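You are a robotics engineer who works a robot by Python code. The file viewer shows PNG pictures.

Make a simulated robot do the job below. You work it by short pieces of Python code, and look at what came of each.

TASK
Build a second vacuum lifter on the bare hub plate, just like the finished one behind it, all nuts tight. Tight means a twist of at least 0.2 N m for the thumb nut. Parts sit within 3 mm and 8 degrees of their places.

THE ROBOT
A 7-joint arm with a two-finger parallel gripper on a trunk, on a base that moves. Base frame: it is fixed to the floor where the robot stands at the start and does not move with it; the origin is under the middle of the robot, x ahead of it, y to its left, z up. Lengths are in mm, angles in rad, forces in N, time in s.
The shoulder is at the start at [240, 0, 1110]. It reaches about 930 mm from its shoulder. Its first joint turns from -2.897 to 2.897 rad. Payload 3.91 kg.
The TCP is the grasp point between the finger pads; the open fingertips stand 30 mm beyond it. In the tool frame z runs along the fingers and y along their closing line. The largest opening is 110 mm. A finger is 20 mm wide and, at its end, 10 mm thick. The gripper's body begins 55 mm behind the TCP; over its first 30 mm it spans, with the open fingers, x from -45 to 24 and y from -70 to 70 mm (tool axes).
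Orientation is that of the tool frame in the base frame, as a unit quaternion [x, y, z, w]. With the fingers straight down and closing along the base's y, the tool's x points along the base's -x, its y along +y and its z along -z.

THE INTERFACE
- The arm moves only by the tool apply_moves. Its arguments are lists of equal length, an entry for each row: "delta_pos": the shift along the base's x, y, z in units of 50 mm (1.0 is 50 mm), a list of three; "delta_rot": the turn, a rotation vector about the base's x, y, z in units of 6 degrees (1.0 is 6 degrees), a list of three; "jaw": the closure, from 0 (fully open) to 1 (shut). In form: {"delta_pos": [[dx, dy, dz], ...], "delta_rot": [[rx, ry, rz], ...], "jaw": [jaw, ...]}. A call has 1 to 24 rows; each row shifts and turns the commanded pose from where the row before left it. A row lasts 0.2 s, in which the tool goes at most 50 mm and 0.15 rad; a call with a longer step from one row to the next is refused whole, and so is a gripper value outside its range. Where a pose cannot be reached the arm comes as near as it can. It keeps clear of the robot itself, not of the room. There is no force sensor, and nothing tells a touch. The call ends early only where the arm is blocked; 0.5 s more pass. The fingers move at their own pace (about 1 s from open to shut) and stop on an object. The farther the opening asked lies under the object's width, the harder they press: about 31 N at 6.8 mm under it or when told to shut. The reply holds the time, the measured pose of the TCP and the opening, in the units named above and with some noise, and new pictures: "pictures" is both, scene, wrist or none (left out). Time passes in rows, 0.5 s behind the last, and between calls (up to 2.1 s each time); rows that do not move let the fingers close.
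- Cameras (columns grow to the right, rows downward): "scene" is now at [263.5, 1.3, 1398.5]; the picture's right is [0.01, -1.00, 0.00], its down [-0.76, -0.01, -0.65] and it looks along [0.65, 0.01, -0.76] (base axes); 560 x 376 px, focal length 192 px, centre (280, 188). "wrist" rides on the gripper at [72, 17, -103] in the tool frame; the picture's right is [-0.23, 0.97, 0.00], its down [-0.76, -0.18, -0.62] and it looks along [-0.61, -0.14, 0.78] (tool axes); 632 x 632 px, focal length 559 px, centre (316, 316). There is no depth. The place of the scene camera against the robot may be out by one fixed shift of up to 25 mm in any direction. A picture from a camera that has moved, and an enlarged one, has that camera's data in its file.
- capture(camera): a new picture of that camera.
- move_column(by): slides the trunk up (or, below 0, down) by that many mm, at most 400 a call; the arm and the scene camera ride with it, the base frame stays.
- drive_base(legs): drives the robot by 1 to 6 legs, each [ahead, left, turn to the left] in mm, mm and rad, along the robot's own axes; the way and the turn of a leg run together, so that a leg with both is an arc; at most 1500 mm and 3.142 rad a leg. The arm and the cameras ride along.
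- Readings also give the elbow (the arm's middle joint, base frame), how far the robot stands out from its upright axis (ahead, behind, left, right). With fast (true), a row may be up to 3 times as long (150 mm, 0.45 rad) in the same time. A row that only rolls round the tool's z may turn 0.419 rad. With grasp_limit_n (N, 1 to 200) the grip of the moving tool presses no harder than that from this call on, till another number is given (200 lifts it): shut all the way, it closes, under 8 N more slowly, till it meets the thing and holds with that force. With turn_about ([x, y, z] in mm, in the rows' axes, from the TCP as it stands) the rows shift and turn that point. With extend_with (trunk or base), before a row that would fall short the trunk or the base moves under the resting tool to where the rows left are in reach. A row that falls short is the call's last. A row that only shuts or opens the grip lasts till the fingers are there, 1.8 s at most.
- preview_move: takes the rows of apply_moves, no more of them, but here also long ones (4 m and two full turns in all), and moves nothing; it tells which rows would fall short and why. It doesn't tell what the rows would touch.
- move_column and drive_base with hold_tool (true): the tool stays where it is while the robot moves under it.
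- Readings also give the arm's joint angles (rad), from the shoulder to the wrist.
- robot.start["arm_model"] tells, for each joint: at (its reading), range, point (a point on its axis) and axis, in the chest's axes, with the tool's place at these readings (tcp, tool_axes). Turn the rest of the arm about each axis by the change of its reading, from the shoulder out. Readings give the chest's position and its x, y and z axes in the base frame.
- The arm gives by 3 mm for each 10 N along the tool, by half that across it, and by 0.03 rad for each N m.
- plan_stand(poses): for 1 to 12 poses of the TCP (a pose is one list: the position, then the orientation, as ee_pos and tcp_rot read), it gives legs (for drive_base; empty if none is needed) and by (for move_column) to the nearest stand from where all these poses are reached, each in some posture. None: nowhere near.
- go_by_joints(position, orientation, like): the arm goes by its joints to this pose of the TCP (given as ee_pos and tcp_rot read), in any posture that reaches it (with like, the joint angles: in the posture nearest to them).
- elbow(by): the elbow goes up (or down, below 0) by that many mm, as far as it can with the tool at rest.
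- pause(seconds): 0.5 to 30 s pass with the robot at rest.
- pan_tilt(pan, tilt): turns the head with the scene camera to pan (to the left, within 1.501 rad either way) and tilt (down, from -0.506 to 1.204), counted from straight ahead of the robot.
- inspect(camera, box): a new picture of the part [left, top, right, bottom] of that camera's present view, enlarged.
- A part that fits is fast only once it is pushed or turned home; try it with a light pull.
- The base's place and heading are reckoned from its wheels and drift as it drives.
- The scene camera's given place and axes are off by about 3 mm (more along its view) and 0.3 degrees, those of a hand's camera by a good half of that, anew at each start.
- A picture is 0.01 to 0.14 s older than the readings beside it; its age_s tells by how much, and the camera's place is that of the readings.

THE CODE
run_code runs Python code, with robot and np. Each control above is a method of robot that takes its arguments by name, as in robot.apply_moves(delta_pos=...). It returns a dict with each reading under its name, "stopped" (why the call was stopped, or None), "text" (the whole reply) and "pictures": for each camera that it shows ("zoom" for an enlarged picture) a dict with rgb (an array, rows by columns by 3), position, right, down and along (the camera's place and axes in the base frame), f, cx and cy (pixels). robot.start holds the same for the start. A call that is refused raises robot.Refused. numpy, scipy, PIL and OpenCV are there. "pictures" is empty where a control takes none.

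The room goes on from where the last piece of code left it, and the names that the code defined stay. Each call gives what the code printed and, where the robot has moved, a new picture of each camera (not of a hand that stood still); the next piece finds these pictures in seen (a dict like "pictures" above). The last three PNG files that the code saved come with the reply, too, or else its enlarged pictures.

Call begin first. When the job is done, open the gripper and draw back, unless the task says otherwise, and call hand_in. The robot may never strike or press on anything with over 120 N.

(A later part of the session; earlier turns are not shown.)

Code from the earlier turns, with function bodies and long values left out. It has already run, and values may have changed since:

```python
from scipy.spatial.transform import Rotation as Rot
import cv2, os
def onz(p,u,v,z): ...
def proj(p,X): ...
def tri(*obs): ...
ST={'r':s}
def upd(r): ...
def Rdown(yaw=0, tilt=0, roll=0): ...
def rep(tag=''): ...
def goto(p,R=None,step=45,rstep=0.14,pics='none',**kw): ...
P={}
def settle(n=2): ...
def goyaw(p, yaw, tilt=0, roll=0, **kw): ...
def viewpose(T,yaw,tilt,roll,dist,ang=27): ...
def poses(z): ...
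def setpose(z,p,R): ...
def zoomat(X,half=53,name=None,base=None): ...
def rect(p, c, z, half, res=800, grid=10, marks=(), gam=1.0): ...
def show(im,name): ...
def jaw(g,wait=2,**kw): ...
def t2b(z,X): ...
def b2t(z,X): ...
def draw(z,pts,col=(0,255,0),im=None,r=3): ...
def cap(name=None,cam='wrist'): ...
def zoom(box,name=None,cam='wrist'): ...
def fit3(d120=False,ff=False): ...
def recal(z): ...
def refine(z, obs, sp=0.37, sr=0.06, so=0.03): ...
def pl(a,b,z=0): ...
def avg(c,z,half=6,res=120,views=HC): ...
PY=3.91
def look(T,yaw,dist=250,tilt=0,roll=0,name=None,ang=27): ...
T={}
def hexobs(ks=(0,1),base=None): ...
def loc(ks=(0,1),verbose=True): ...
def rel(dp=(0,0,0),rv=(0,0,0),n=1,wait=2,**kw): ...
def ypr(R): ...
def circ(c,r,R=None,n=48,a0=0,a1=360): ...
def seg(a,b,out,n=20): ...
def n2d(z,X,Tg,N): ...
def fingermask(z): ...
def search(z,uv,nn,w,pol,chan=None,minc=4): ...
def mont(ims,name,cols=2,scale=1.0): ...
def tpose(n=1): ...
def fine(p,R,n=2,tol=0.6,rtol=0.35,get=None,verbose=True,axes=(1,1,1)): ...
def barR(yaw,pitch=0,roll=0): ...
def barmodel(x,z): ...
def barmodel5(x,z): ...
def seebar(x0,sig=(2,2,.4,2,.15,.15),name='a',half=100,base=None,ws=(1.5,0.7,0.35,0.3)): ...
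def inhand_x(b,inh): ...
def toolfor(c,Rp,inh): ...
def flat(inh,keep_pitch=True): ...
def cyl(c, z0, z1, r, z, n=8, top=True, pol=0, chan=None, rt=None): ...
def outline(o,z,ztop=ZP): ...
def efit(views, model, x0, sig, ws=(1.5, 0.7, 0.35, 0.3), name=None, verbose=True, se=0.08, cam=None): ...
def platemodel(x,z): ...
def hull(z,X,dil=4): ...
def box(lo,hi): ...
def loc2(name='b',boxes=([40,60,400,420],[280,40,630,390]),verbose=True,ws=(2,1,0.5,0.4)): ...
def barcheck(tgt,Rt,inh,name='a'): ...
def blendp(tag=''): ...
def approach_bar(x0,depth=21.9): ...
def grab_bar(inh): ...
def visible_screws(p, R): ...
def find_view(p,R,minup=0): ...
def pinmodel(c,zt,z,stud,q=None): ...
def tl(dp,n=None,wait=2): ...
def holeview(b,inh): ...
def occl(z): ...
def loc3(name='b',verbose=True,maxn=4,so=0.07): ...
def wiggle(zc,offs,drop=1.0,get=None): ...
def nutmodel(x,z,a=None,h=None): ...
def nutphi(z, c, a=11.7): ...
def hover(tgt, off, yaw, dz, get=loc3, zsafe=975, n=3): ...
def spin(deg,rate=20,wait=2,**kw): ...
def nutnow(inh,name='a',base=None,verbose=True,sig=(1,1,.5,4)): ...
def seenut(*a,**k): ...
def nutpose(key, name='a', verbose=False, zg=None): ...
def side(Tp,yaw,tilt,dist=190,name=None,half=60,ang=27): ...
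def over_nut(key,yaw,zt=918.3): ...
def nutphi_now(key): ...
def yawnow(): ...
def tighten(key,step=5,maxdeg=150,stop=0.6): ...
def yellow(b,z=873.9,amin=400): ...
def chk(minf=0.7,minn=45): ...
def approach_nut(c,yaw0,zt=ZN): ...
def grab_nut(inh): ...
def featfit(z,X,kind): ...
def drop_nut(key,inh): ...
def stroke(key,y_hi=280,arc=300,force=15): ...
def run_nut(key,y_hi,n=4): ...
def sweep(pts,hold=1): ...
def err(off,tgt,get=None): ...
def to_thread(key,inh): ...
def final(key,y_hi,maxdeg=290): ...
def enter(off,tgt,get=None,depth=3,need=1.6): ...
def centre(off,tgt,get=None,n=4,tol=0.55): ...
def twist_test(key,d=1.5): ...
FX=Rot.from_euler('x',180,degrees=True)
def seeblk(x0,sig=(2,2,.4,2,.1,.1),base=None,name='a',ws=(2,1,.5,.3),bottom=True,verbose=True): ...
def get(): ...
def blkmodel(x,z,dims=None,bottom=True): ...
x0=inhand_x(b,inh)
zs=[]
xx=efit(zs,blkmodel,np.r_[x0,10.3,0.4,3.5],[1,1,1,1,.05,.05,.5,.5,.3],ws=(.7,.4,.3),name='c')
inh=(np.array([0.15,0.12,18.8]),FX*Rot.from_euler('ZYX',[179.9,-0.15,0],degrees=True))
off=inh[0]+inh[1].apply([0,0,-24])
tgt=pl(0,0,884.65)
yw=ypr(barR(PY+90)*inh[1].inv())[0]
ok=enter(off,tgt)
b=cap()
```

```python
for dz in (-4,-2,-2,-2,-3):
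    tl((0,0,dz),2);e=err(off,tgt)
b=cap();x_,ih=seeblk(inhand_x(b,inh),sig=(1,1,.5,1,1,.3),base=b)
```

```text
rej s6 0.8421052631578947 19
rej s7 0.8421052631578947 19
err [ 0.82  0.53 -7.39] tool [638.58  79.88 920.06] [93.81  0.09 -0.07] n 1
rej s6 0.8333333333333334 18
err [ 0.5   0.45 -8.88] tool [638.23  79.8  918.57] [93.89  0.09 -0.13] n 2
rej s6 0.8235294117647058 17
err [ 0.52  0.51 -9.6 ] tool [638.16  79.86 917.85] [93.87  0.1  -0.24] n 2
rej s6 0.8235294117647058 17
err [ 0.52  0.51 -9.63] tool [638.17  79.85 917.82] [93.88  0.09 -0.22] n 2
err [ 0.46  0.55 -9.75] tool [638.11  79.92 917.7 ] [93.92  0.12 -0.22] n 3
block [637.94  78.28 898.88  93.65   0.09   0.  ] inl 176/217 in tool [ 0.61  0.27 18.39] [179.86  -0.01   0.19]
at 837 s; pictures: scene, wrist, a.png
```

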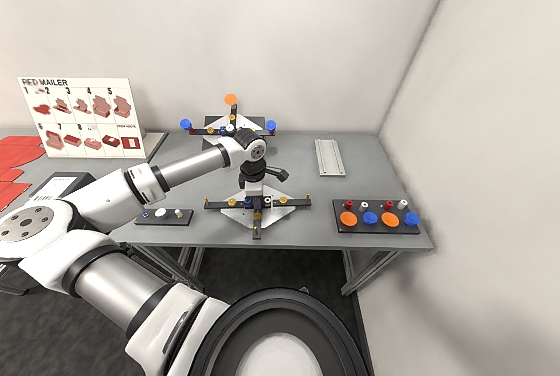

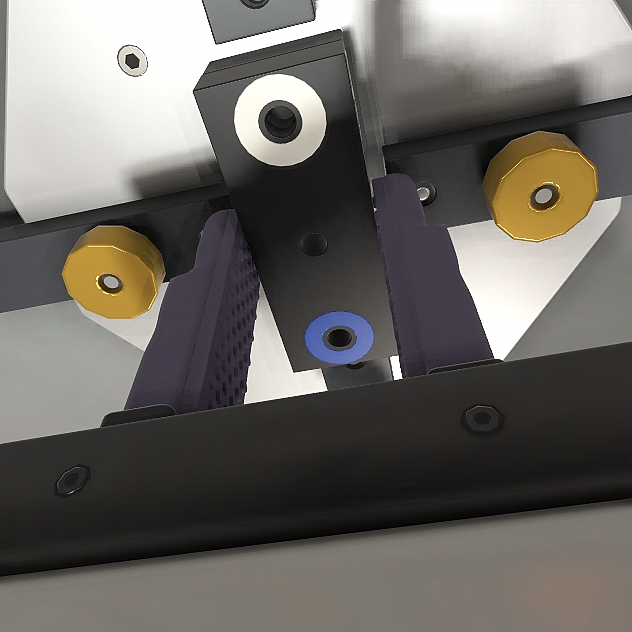

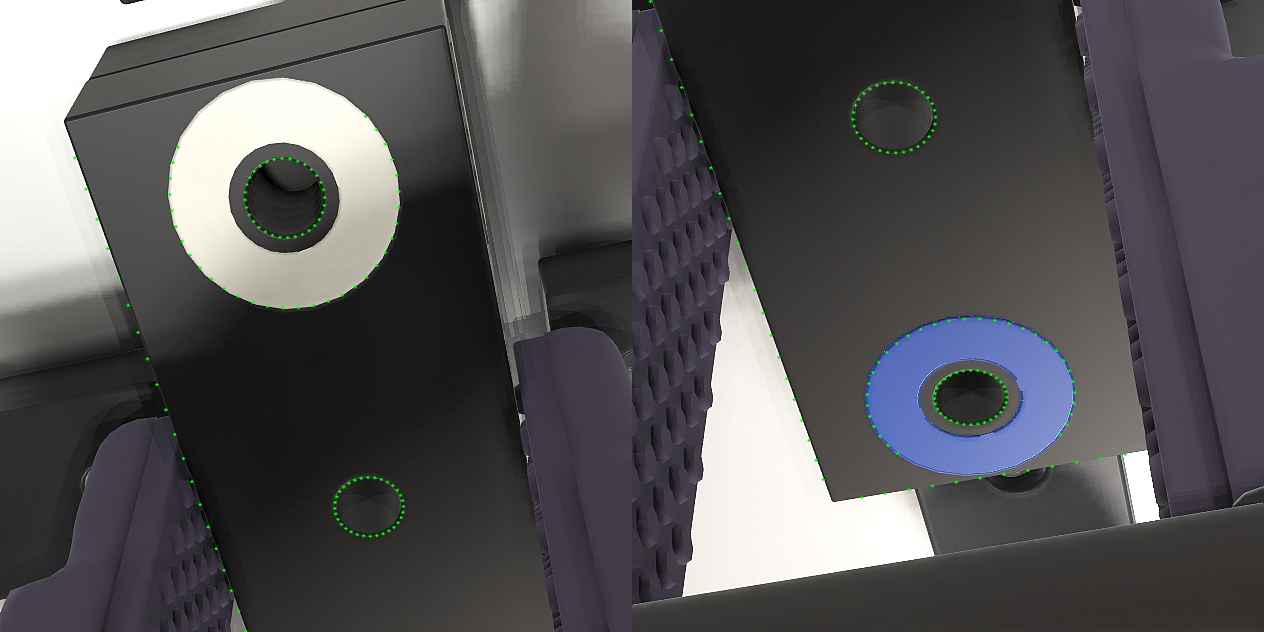

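```python
for dz in (5,2,1,1):
    tl((0,0,dz),2);e=err(off,tgt)
```

```text
rej s6 0.8823529411764706 17
err [ 0.52  0.51 -9.6 ] tool [638.15  79.85 917.85] [93.87  0.1  -0.25] n 2
rej s6 0.8 20
rej s7 0.8947368421052632 19
err [ 0.57  0.59 -8.55] tool [638.34  79.98 918.89] [93.82  0.14 -0.06] n 1
rej s6 0.8125 16
err [ 0.49  0.52 -7.88] tool [638.24  79.92 919.57] [93.89  0.16 -0.09] n 2
rej s6 0.7894736842105263 19
err [ 0.5   0.5  -6.72] tool [638.23  79.88 920.73] [93.9   0.13 -0.11] n 2
at 841 s; pictures: scene, wrist, 1945_zoom.png, 1946_zoom.png, 1947_zoom.png
```

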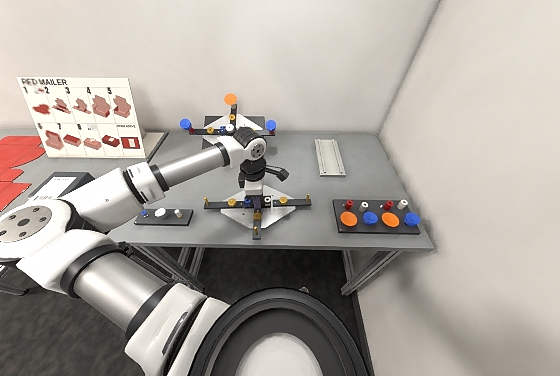

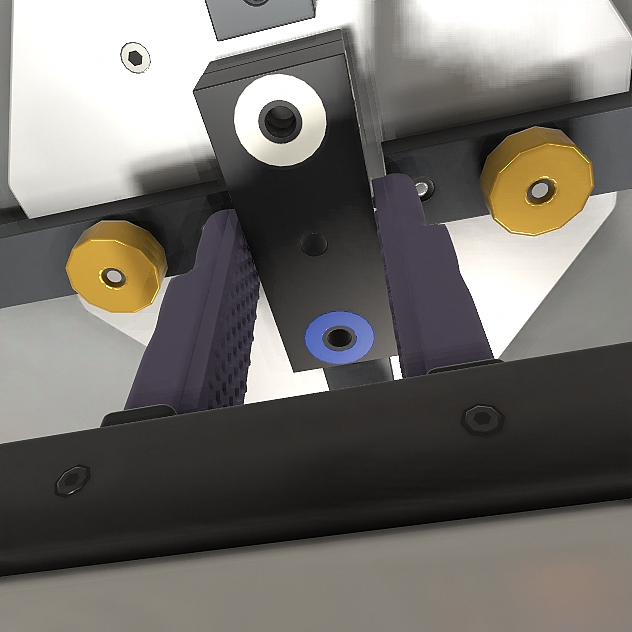

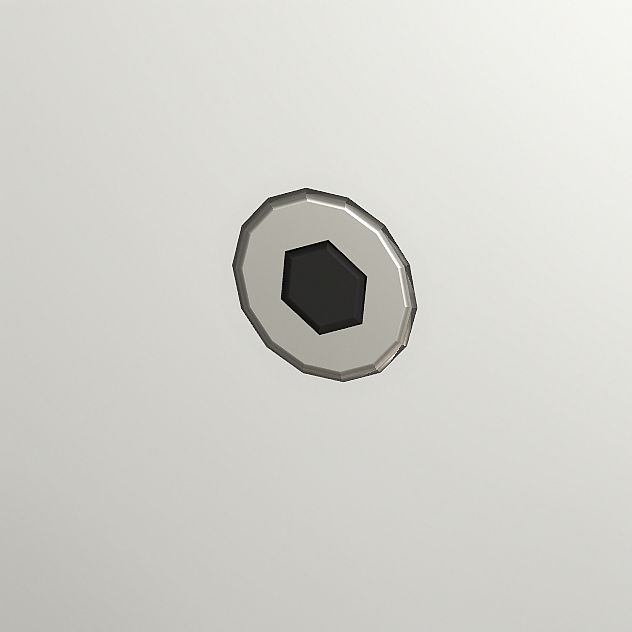

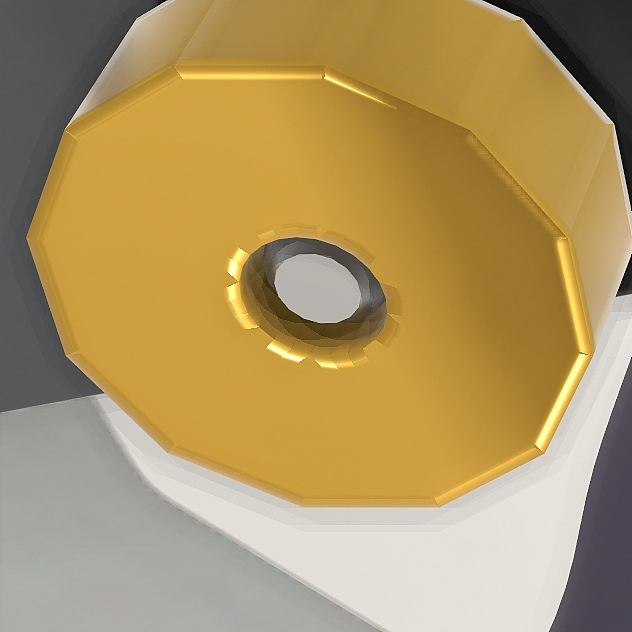

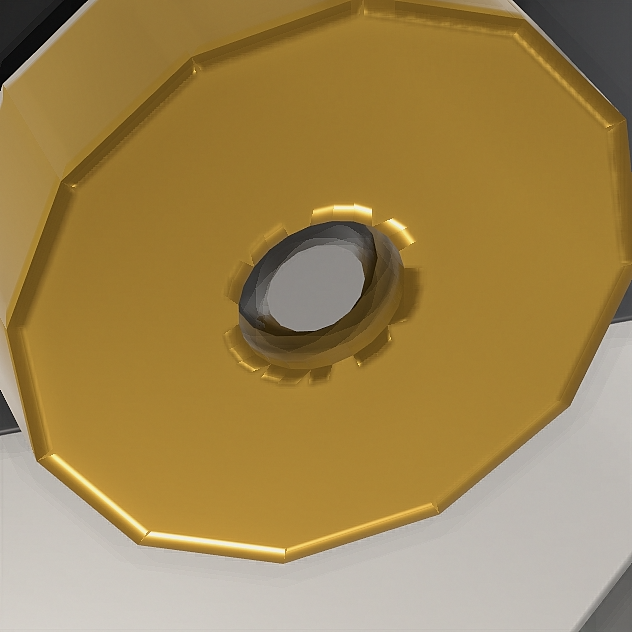

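```python
ST['feat'].pop('s6',None)
for dz in (-6,-5,-4):
    tl((0,0,dz),3);e=err(off,tgt)
b=cap();x_,ih=seeblk(inhand_x(b,inh),sig=(1,1,.8,1,1,.3),base=b)
for dz in (9,3,1,1):
    tl((0,0,dz),3);e=err(off,tgt)
b=cap();x_,ih=seeblk(inhand_x(b,inh),sig=(1,1,.8,1,1,.3),base=b)
```

```text
err [ 0.48  0.54 -9.66] tool [638.12  79.91 917.79] [93.88  0.13 -0.24] n 2
err [ 0.48  0.54 -9.67] tool [638.12  79.92 917.78] [93.88  0.13 -0.23] n 2
err [  0.43   0.55 -10.51] tool [638.01  79.93 916.94] [93.87  0.14 -0.32] n 2
block [637.82  78.62 898.53  93.59   0.17  -0.06] inl 180/218 in tool [ 0.61  0.26 17.58] [179.85   0.02   0.22]
err [  0.44   0.54 -10.6 ] tool [638.02  79.92 916.85] [93.89  0.14 -0.32] n 2
err [ 0.44  0.53 -9.75] tool [638.14  79.9  917.7 ] [93.88  0.12 -0.16] n 2
err [ 0.51  0.54 -9.15] tool [638.21  79.94 918.3 ] [93.88  0.17 -0.16] n 2
err [ 0.53  0.53 -8.53] tool [638.23  79.93 918.92] [93.87  0.15 -0.16] n 2
block [638.34  78.56 900.94  93.63   0.18   0.16] inl 178/218 in tool [ 0.61  0.26 17.48] [179.85   0.02   0.29]
at 849 s; pictures: scene, wrist, a.png
```

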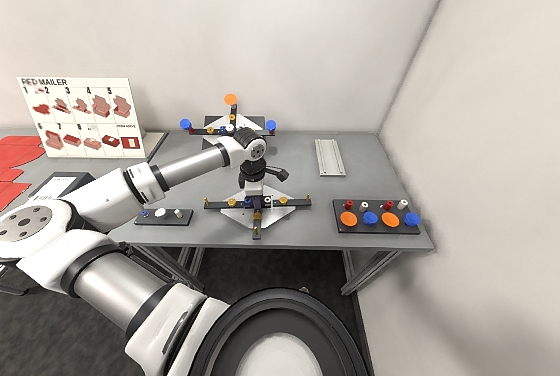

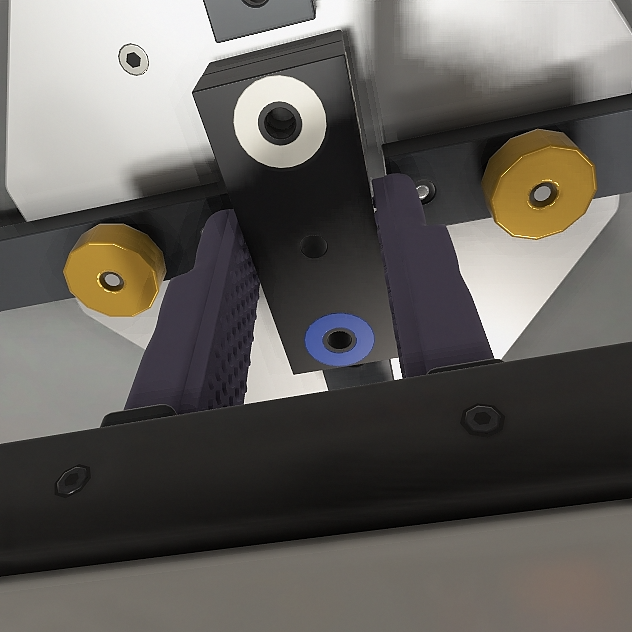

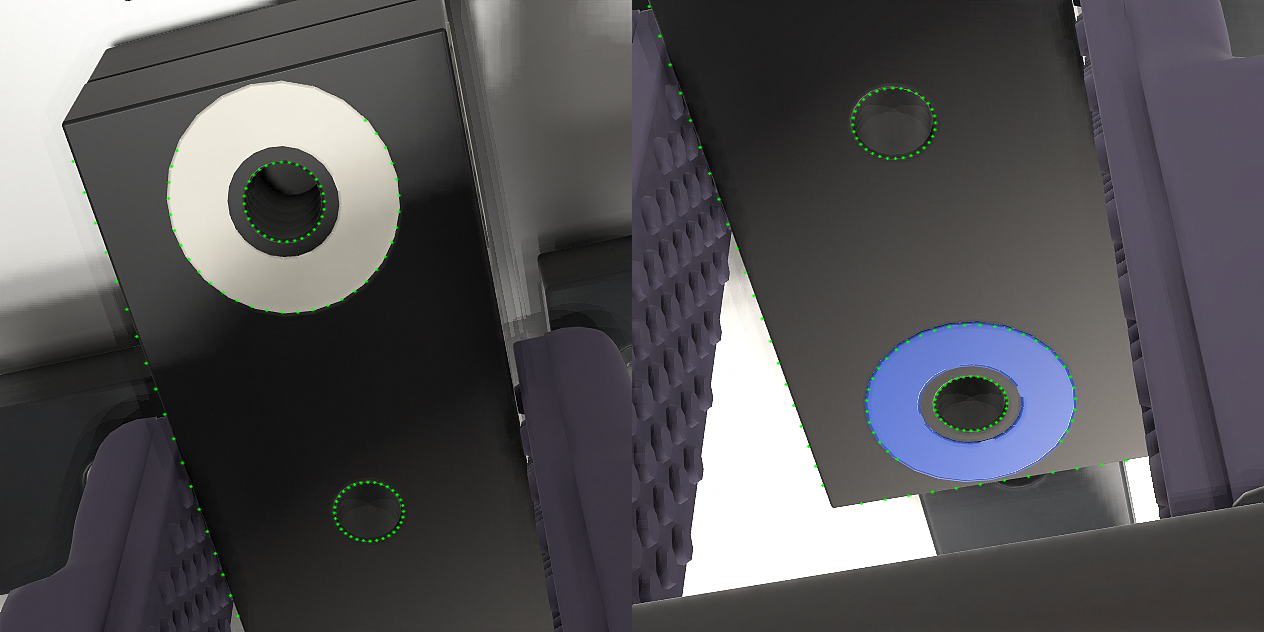

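```python
tl((0,0,-5),3);e=err(off,tgt);tl((0,0,2),1);print(jaw(46,3));tl((0,0,45));ST['held']=[]
jaw(90,3);b=loc3();xB,_=seeblk(np.r_[pl(0,0,898.6),PY+90,0,0],base=b,name='c');print(xB[:3]-pl(0,0,898.6))
tl((0,0,30))
a=P['w4'];F0={k:onz(a,*uv,z_) for k,(uv,z_) in dict(sil=((256,131),905),gauge=((388,96),900),push=((523,59),900)).items()};print(F0)
goyaw([600,300,1000],60);jaw(110,0)
b=look(F0['gauge'],40,230,name='f0');b2=look(F0['gauge'],150,230,name='f1')
mont([b,b2],'a')
```

```text
err [  0.52   0.53 -10.55] tool [638.06  79.91 916.9 ] [93.89  0.15 -0.36] n 2
45.9
loc3 ['screw', 'screw', 's8', 's7'] [0.05, 0.15, 0.14, 0.09] [638.15  79.53 961.46] [93.94  0.24 -0.18] corr [0.36 0.85 0.1 ]
block [637.98  79.53 898.74  93.84   0.05   0.02] inl 149/208 in tool [-0.28  0.36 62.72] [179.91  -0.19   0.2 ]
[0.27 0.34 0.14]
{'sil': array([584.99, 326.94, 905.  ]), 'gauge': array([585.22, 381.25, 900.  ]), 'push': array([583.14, 433.48, 900.  ])}
 t 860.0 p [ 554.2  369.4 1000.1] ypr [40.13  0.23 -0.28] gap 109.9 q [-1.78  1.69  1.41  1.82  1.41  1.7   2.38] elb [196.7, 356.0, 1154.4]
 t 863.9 p [ 609.2  355.9 1000.8] ypr [149.87   0.07   0.69] gap 109.9 q [-1.64  1.82  1.53  1.71  1.31  1.58  0.45] elb [248.7, 353.1, 1197.3]
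at 864 s; pictures: scene, wrist, b.png, c.png, a.png
```

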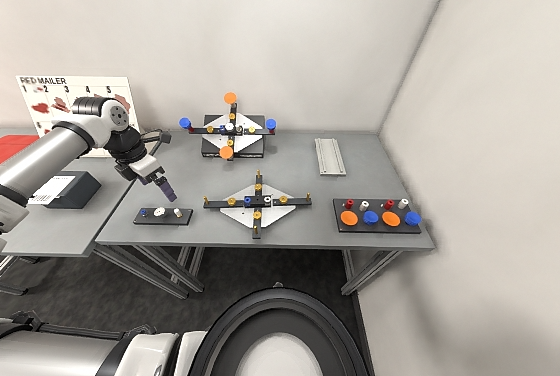

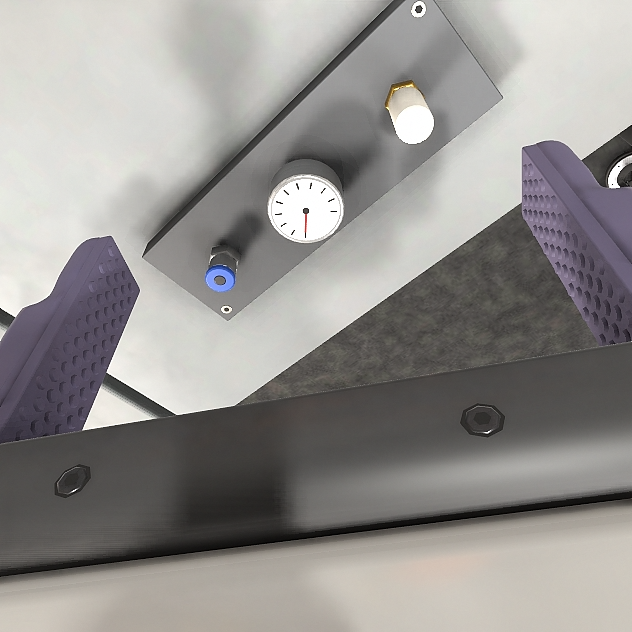

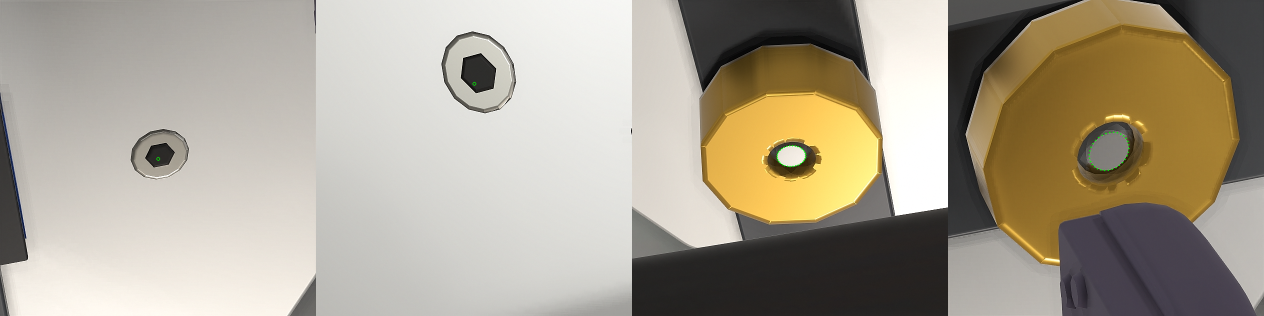

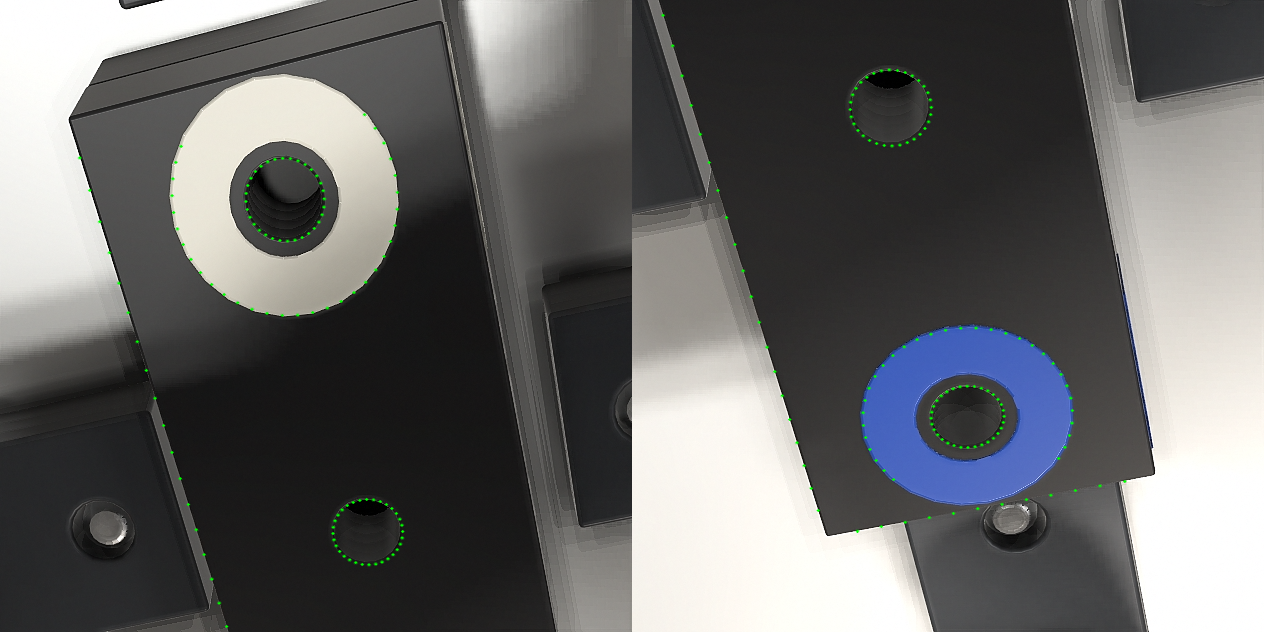

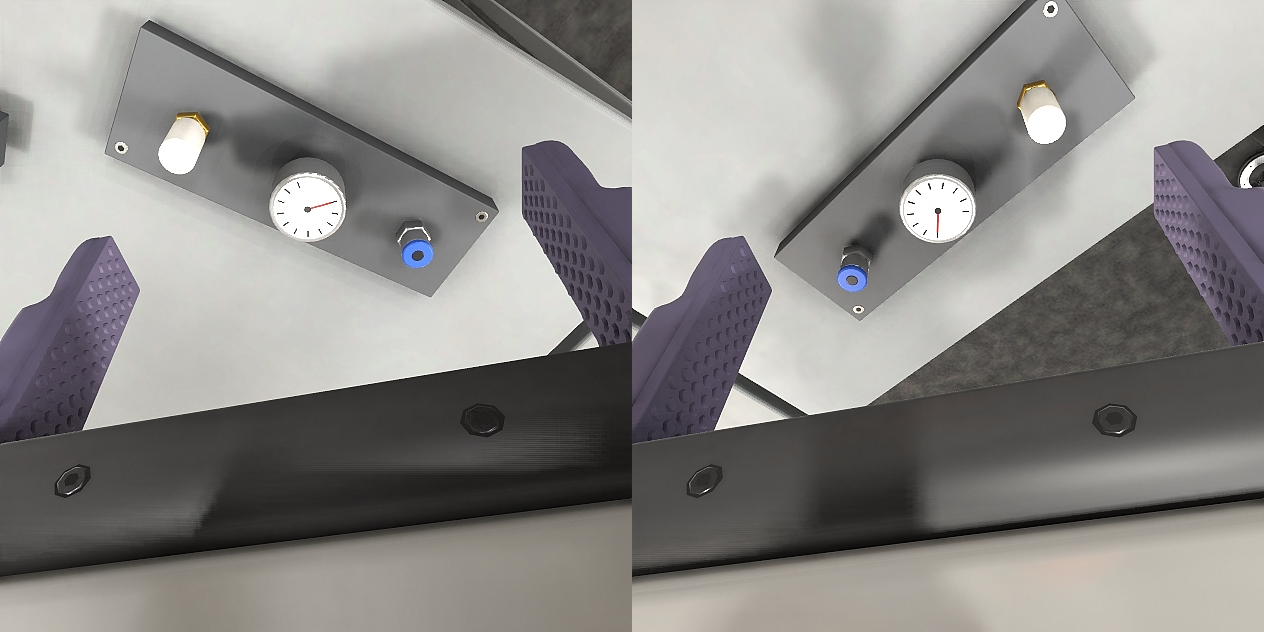

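```python
a,b=P['f0'],P['f1']
for k,(u,v) in {'sil':((176,156),(414,125)),'gauge':((307.5,209.5),(306,211)),'push':((417.5,256),(220,280)),'fs1':((121.5,148),(418.5,9.5)),'fs2':((482,216.5),(226.5,309.5))}.items():
    T[k],e=tri((a,*u),(b,*v));print(k,T[k],e)
Tf=np.r_[T['gauge'][:2],885]
print(viewpose(Tf,180,-45,0,270,30))
goyaw([660,360,1010],180)
z=side(Tf,180,-45,270,ang=30,half=170);rep();show(z['rgb'],'a');P['fside']=z
```

```text
sil [586.18 325.6  903.82] [1.06, 1.08]
gauge [586.23 380.87 898.49] [0.02, 0.02]
push [586.51 435.93 894.41] [0.23, 0.23]
fs1 [608.03 301.91 874.28] [0.14, 0.16]
fs2 [564.19 460.38 874.31] [0.08, 0.07]
[721.42 365.7  932.46]
view from [721.42 365.7  932.46]
!! out of reach, approached as far as the arm can: row 6 (row 6: joint 3, 6 at its end (1 is at the shoulder); short by 6.0 mm and 0.052 rad)
 t 867.6 p [717.  364.2 936.5] ypr [179.71 -41.73   0.11] gap 109.9 q [-0.68  1.75  2.52  0.5   0.92  2.02  0.42] elb [531.1, 210.5, 1142.5]
at 868 s; pictures: scene, wrist, a.png
```

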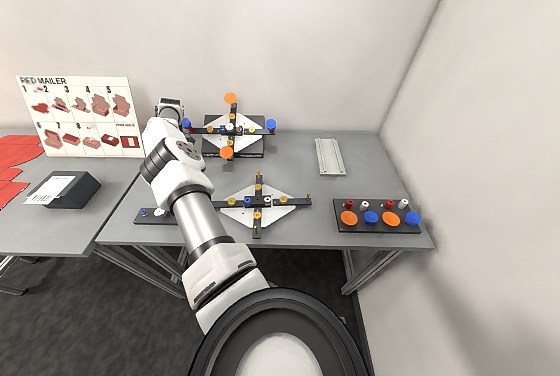

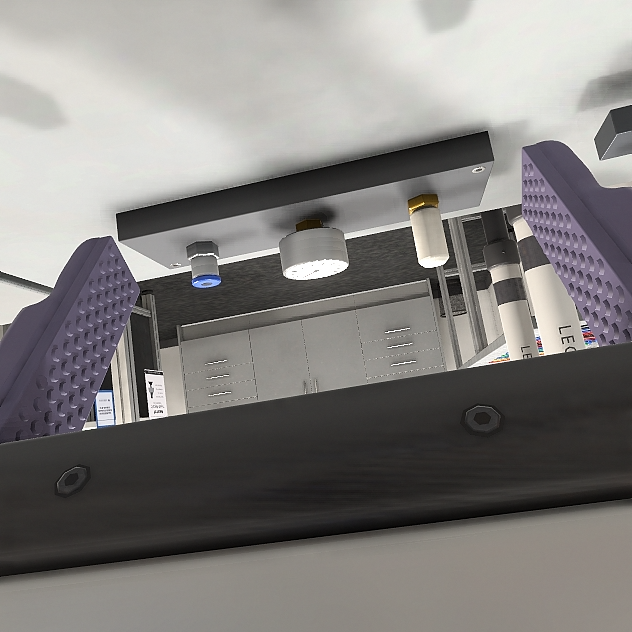

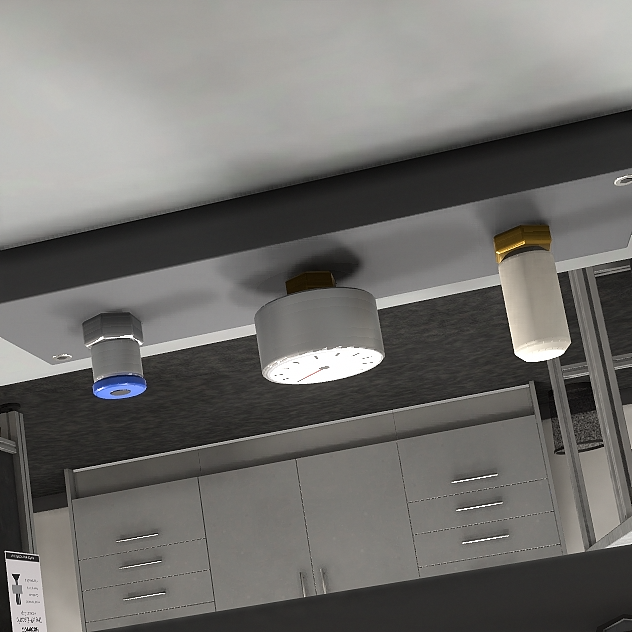

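```python
b=cap();zs=[zoomat(np.r_[T[k][:2],887],53,base=b) for k in ('push','gauge','sil')]
def sideview(z,c,half=22,res=440):
    # resample on the upright plane through c that faces the camera
    v=(z['position']-c)*[1,1,0];v/=np.linalg.norm(v);r_=np.cross([0,0,1],v);s_=2*half/res
    vv,uu=np.mgrid[0:res,0:res];X=c+((uu+.5)*s_-half)[...,None]*r_+(half-(vv+.5)*s_)[...,None]*np.array([0,0,1])
    uv=proj(z,X)-.5;im=np.ascontiguousarray(cv2.remap(z['rgb'],uv[...,0].astype('f4'),uv[...,1].astype('f4'),cv2.INTER_CUBIC))
    for zz in np.arange(np.ceil((c[2]-half)/5)*5,c[2]+half,5):
        y=int((c[2]+half-zz)/s_);im[y,::6]=(255,0,255);cv2.putText(im,'%d'%zz,(2,y-2),0,0.4,(255,0,255),1)
    for t in range(-int(half/5)*5,int(half),5): im[::6,int((t+half)/s_)]=(255,0,255)
    return im
mont([sideview(z,np.r_[T[k][:2],887]) for z,k in zip(zs,('push','gauge','sil'))],'a',cols=3)
goyaw([660,360,1010],180,step=30);rep()
z=zoom([160,85,290,170],cam='scene');show(z['rgb'],'b')
```

```text
Traceback (most recent call last):
  File "code106", line 12, in <module>
    mont([sideview(z,np.r_[T[k][:2],887]) for z,k in zip(zs,('push','gauge','sil'))],'a',cols=3)
          ~~~~~~~~^^^^^^^^^^^^^^^^^^^^^^^
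  File "code106", line 9, in sideview
    y=int((c[2]+half-zz)/s_);im[y,::6]=(255,0,255);cv2.putText(im,'%d'%zz,(2,y-2),0,0.4,(255,0,255),1)
                             ~~^^^^^^^
IndexError: index 440 is out of bounds for axis 0 with size 440
at 868 s; pictures: 2016_zoom.png, 2017_zoom.png, 2018_zoom.png
```

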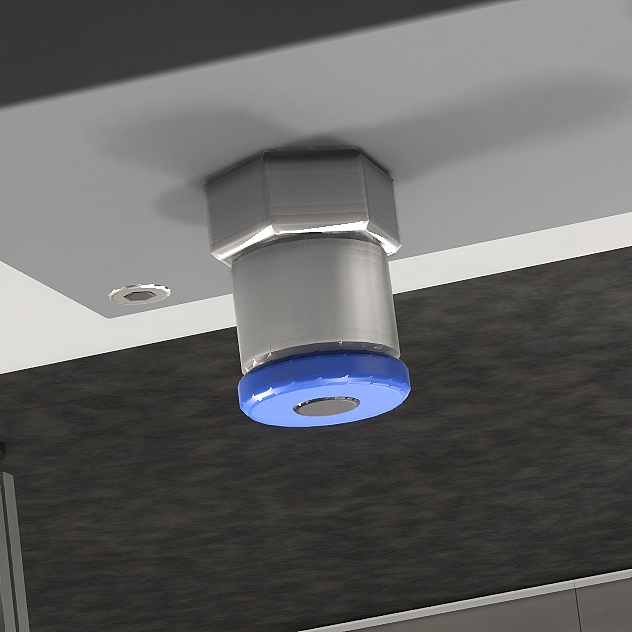

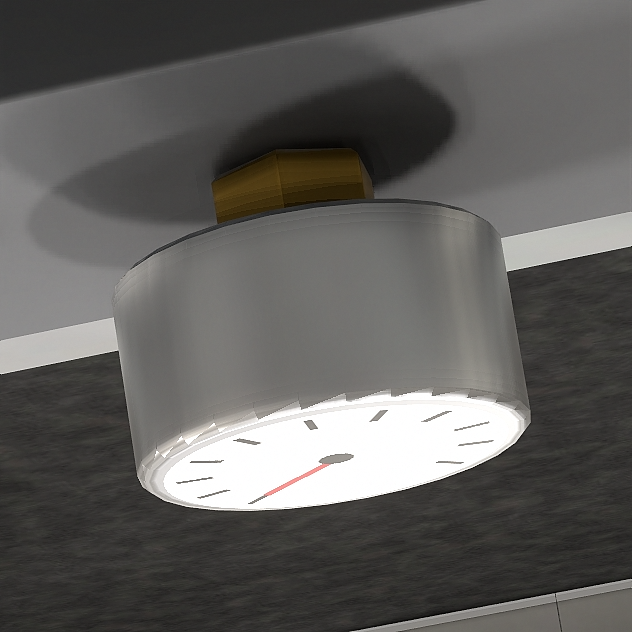

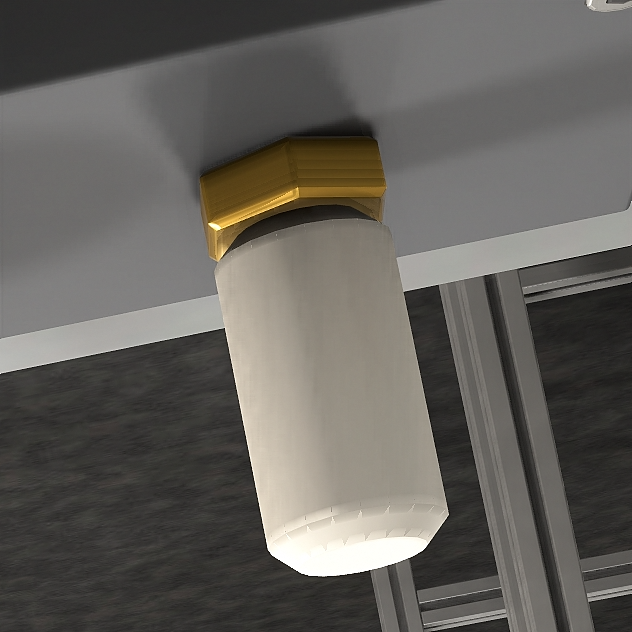

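```python
def sideview(z,c,half=22,res=440):
    c=np.array(c,float);v=(z['position']-c)*[1,1,0];v/=np.linalg.norm(v);r_=np.cross([0,0,1],v);s_=2*half/res
    vv,uu=np.mgrid[0:res,0:res];X=c+((uu+.5)*s_-half)[...,None]*r_+(half-(vv+.5)*s_)[...,None]*np.array([0,0,1])
    uv=proj(z,X)-.5;im=np.ascontiguousarray(cv2.remap(z['rgb'],uv[...,0].astype('f4'),uv[...,1].astype('f4'),cv2.INTER_CUBIC))
    for zz in np.arange(np.ceil((c[2]-half)/5)*5,c[2]+half,5):
        y=min(res-1,int((c[2]+half-zz)/s_));im[y,::6]=(255,0,255);cv2.putText(im,'%d'%zz,(2,y-2),0,0.4,(255,0,255),1)
    for t in range(-int(half/5)*5,int(half),5): im[::6,min(res-1,int((t+half)/s_))]=(255,0,255)
    return im
mont([sideview(z,np.r_[T[k][:2],887]) for z,k in zip(zs,('push','gauge','sil'))],'a',cols=3)
goyaw([660,360,1010],180,step=30);rep()
z=zoom([160,85,290,170],cam='scene');show(z['rgb'],'b')
```

```text
!! out of reach, approached as far as the arm can: row 5 (row 5: the arm would meet the robot's body; short by 6.0 mm and 0.052 rad)
 t 869.1 p [673.4 361.  994. ] ypr [-180.     -9.87    0.  ] gap 109.9 q [-1.29  2.08  1.99  1.39  0.99  1.48  0.09] elb [357.1, 298.9, 1272.5]
at 869 s; pictures: scene, wrist, a.png, b.png
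```

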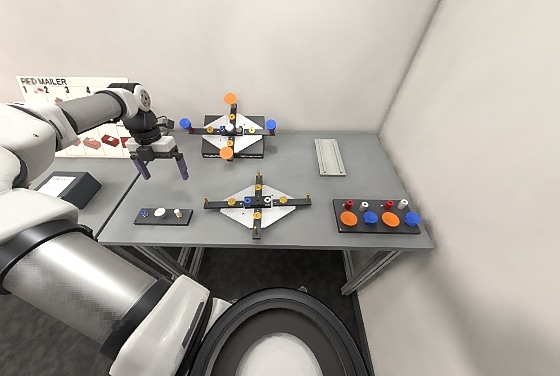

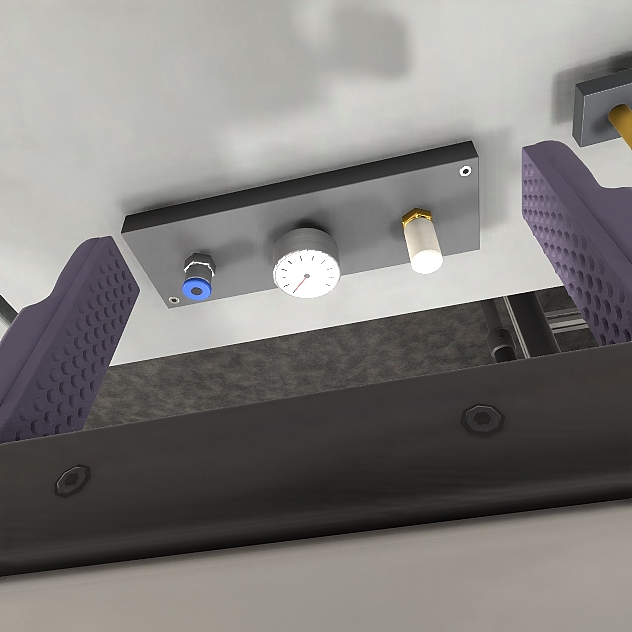

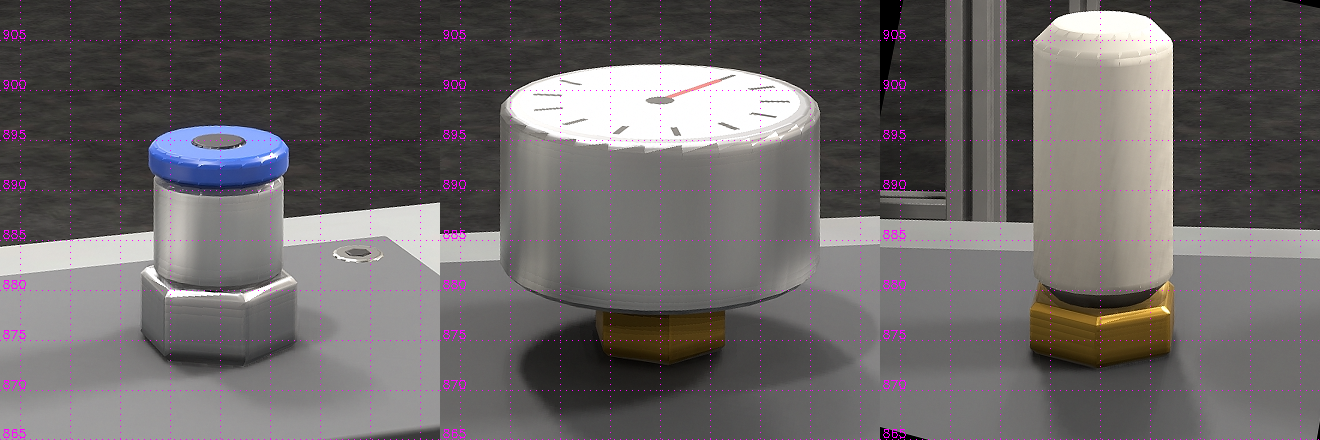

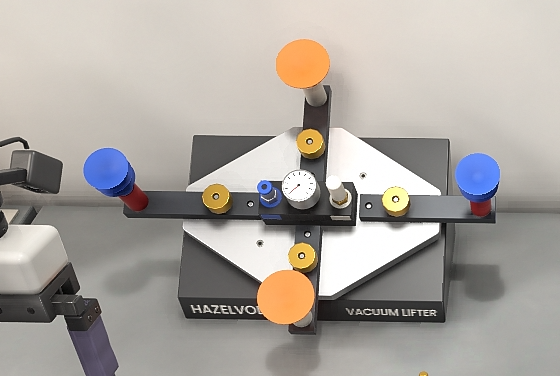

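```python
r=upd(robot.elbow(by=-110));rep()
goyaw([620,380,1000],130);rep()
z=P['z2a'];K=np.array([[z['f'],0,z['cx']],[0,z['f'],z['cy']],[0,0,1.]])
obj=np.array([[-17,-44,0],[-17,44,0],[17,44,0],[17,-44,0]],float);img=np.array([[90,200],[516,116],[543,280],[120,358]],float)
ok,rvs,tvs,es=cv2.solvePnPGeneric(obj,img,K,None,flags=cv2.SOLVEPNP_IPPE);print(es.ravel())
Rm=cv2.Rodrigues(rvs[0])[0];zz=dict(z);zz['position']=(-Rm.T@tvs[0]).ravel();zz['right'],zz['down'],zz['along']=Rm;print(zz['position'])
Mw=np.array([z['right'],z['down'],z['along']]).T@Rm;print('sample tilt',Rot.from_matrix(Mw).as_euler('ZYX',degrees=True))
SZ=zz
top=[rect(zz,[0,33],7,14,400,5),rect(zz,[0,0],24.5,20,400,5),rect(zz,[0,-33],5,14,400,5)]
b=look(T['gauge'],90,200,ang=18)
zs=[zoomat(np.r_[T[k][:2],885],70,base=b) for k in ('push','gauge','sil')]
bot=[rect(zs[0],T['push'],881,14,400,5),rect(zs[1],T['gauge'],898.5,20,400,5),rect(zs[2],T['sil'],879,14,400,5)]
mont(top+bot,'a',cols=3)
```

```text
t 870.4 p [671.9 361.6 993.8] ypr [-179.87   -9.87   -0.13] gap 109.9 q [-1.36  1.73  1.53  1.39  1.41  1.81 -0.04] elb [347.2, 340.8, 1166.7]
 t 872.1 p [621.  378.7 999.7] ypr [129.84  -0.3   -0.11] gap 109.9 q [-1.6   1.71  1.46  1.62  1.43  1.68  0.84] elb [261.1, 353.7, 1157.2]
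[0.77 1.27]
[-58.92  -5.67 384.22]
sample tilt [ -0.25 -25.26  -0.06]
 t 874.2 p [579.4 392.7 984.4] ypr [90.16  0.57  0.08] gap 109.9 q [-1.71  1.66  1.44  1.7   1.45  1.69  1.57] elb [223.2, 360.7, 1146.2]
at 874 s; pictures: scene, wrist, a.png
```

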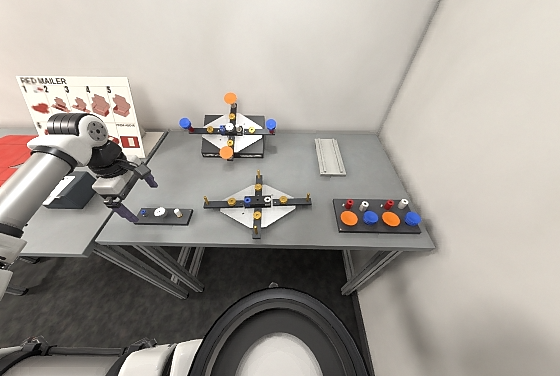

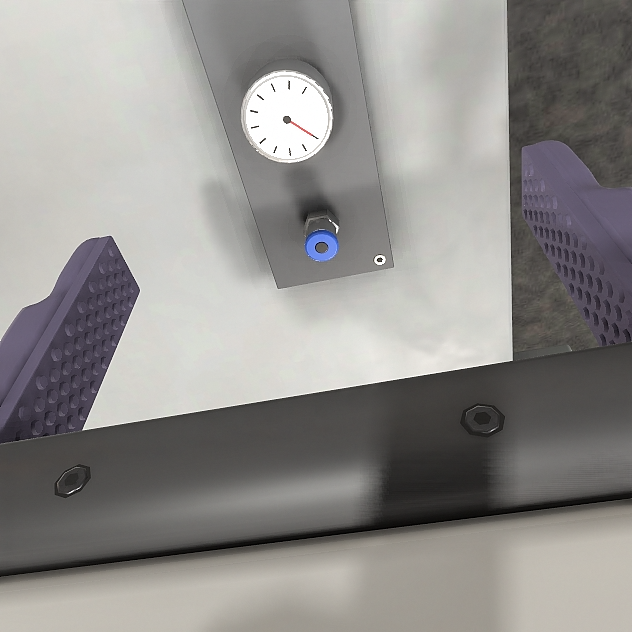

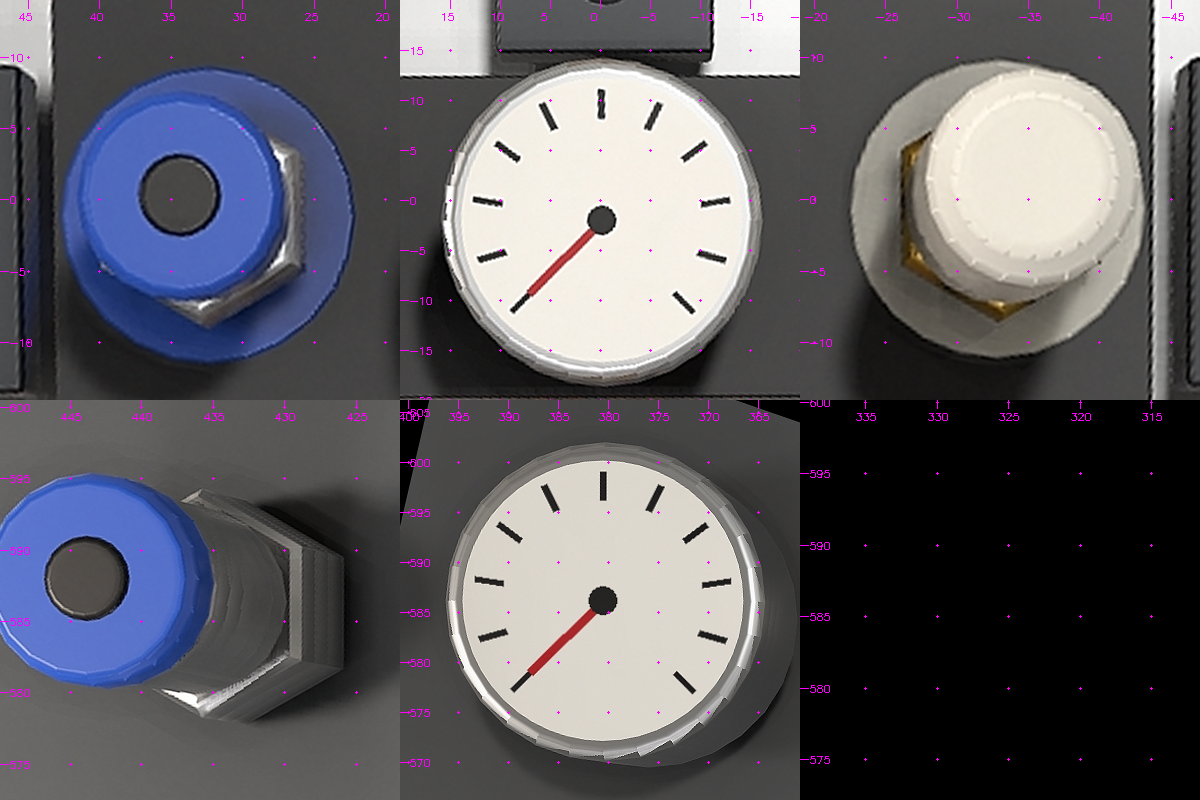

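```python
def farang(z,c):
    v=(z['position']-np.array(c))[:2];return np.degrees(np.arctan2(v[1],v[0]))+180
def roundmodel(spec):
    def model(x,z):
        c=np.array(x[:3]);a=farang(z,z['c0']);m=[];sp=spec(x) if callable(spec) else spec
        for kind,dz,r,pol,chan in sp:
            if kind=='full': m.append((circ(c+[0,0,dz],r,None,40),pol,chan))
            if kind=='far': m.append((circ(c+[0,0,dz],r,None,36,a-70,a+72),pol,chan))
            if kind=='near': m.append((circ(c+[0,0,dz],r,None,36,a+110,a+252),pol,chan))
            if kind=='side': m+=cyl(c,c[2]+dz[0],c[2]+dz[1],r,z,14,top=False,pol=pol,chan=chan)
        return m
    return model
def seeround(spec,c,rad,sig=(2,2,.3),base=None,name='a',extra=(),esig=(),ws=(1.5,.7,.35,.25),verbose=True,dzc=-3):
    b=base or cap();c=np.array(c,float);dep=(c-b['position'])@b['along']
    z=zoomat(c+[0,0,dzc],max(53,int(559*rad/dep)),base=b);setpose(z,b['tp'],b['tR']);z['c0']=c
    h=ST['held'];ST['held']=[];fingermask(z);z['fm']=z['fm']|occl(z);ST['held']=h
    x=efit([z],roundmodel(spec),np.r_[c,extra],np.r_[sig,esig],name=name,ws=ws,verbose=False);ST['z']=z
    ih=b2t(b,x[:3])
    if verbose: print('part',x,'inl %d/%d'%(ST['inl'],ST['npts']),'in tool',ih)
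    return x,ih
BLU=[-1,0,1]
goyaw([586.5,436,985],180);jaw(28,0);goto([586.5,436,945]);settle(3)
x1,ih=seeround(lambda x:[('full',0,x[3],1,None),('far',-1.0,x[4],-1,BLU)],[586.5,435.9,894.4],15,sig=(2,2,.01),extra=(2.65,7),esig=(.5,.5))
```

```text
part [587.02 435.52 894.4    2.78   7.11] inl 74/76 in tool [-0.94  0.67 49.76]
at 880 s; pictures: scene, wrist, a.png
```

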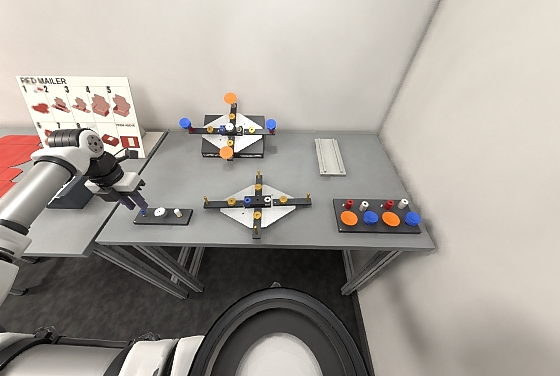

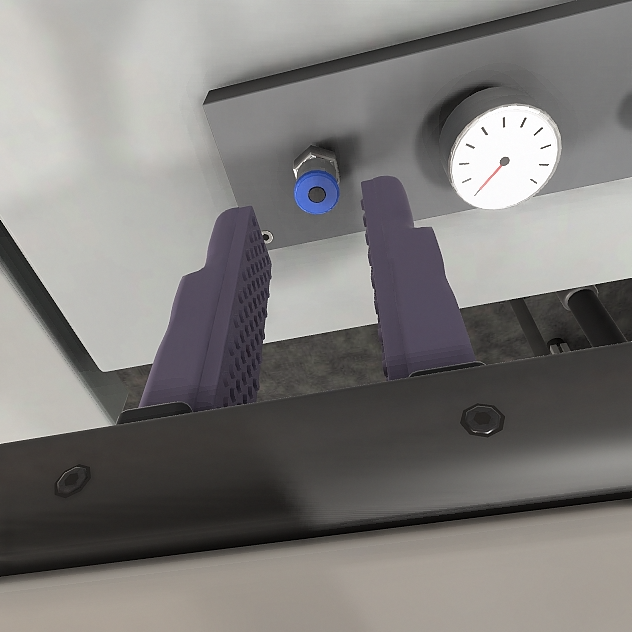

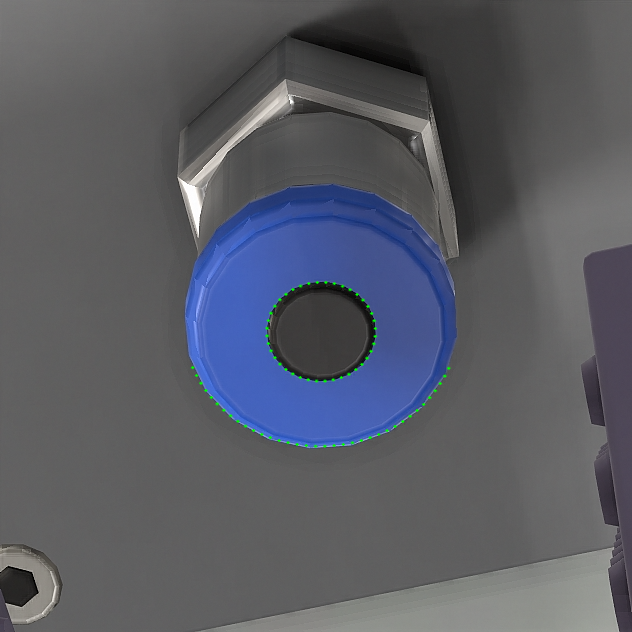

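```python
SP={'push':[('full',0,2.78,1,None),('far',-1.0,7.11,-1,BLU)]}
def approach_round(spec,c,rad,yaw,depth,mid=34,minf=0.7,minn=30):
    c=np.array(c,float);zt=c[2]
    x1,_=seeround(spec,c,rad,sig=(3,3,.05),ws=(3,1.5,.7,.35,.25));chk(minf,minn)
    goto([x1[0],x1[1],zt+mid],Rdown(yaw),step=20);settle();x2,_=seeround(spec,x1,rad,sig=(2,2,.05));chk(minf,minn)
    def get():
        b=cap();xx,ih=seeround(spec,np.r_[x2[:2],zt],rad,base=b,sig=(2,2,.25));chk(minf,minn);ST['ih']=ih
        return setpose(b,np.r_[x2[:2],zt]-b['tR'].apply(ih),b['tR'])
    fine([x2[0],x2[1],zt+mid],Rdown(yaw),n=1,get=get,tol=0.9,axes=(1,1,0),verbose=False)
    fine([x2[0],x2[1],zt+depth],Rdown(yaw),n=3,get=get)
    return ST['ih']
inh=approach_round(SP['push'],x1[:3],15,180,11.8)
print('gap',jaw(0,3));b=cap();x_,ih=seeround(SP['push'],t2b(b,inh),15,sig=(1,1,.1),base=b)
for dz in (3,5,10): tl((0,0,dz),3);b=blendp()
tl((0,0,35));b=cap();x_,ih=seeround(SP['push'],t2b(b,ih),15,sig=(1,1,.1),base=b)
z=zoom([105,170,195,230],cam='scene');show(z['rgb'],'b')
```

```text
part [587.01 435.51 894.4 ] inl 75/76 in tool [-0.94  0.68 49.76]
part [586.34 435.96 894.4 ] inl 75/76 in tool [ 0.12  0.03 35.38]
part [586.37 435.95 894.46] inl 75/76 in tool [ 0.15  0.04 35.32]
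part [586.37 435.95 894.46] inl 74/76 in tool [ 0.15  0.04 35.32]
part [587.36 434.69 894.36] inl 75/76 in tool [ 0.74  0.14 10.83]
part [586.18 435.59 894.45] inl 74/76 in tool [-0.35  0.19 11.94]
fine: left [-0.32 -0.16 -0.14] [-0.15  0.13 -0.04] after 2
gap 14.5
part [586.11 435.66 894.45] inl 59/61 in tool [-0.42  0.12 11.9 ]
 blend [587.52 436.08 909.5 ] [-179.93    0.17   -0.16] gap 14.5
 blend [586.76 435.34 914.52] [-179.92    0.16   -0.19] gap 14.5
 blend [586.35 436.18 924.54] [-179.97    0.2    -0.17] gap 14.5
part [587.23 435.49 947.64] inl 59/61 in tool [-0.4   0.12 11.87]
at 888 s; pictures: scene, wrist, a.png, b.png
```

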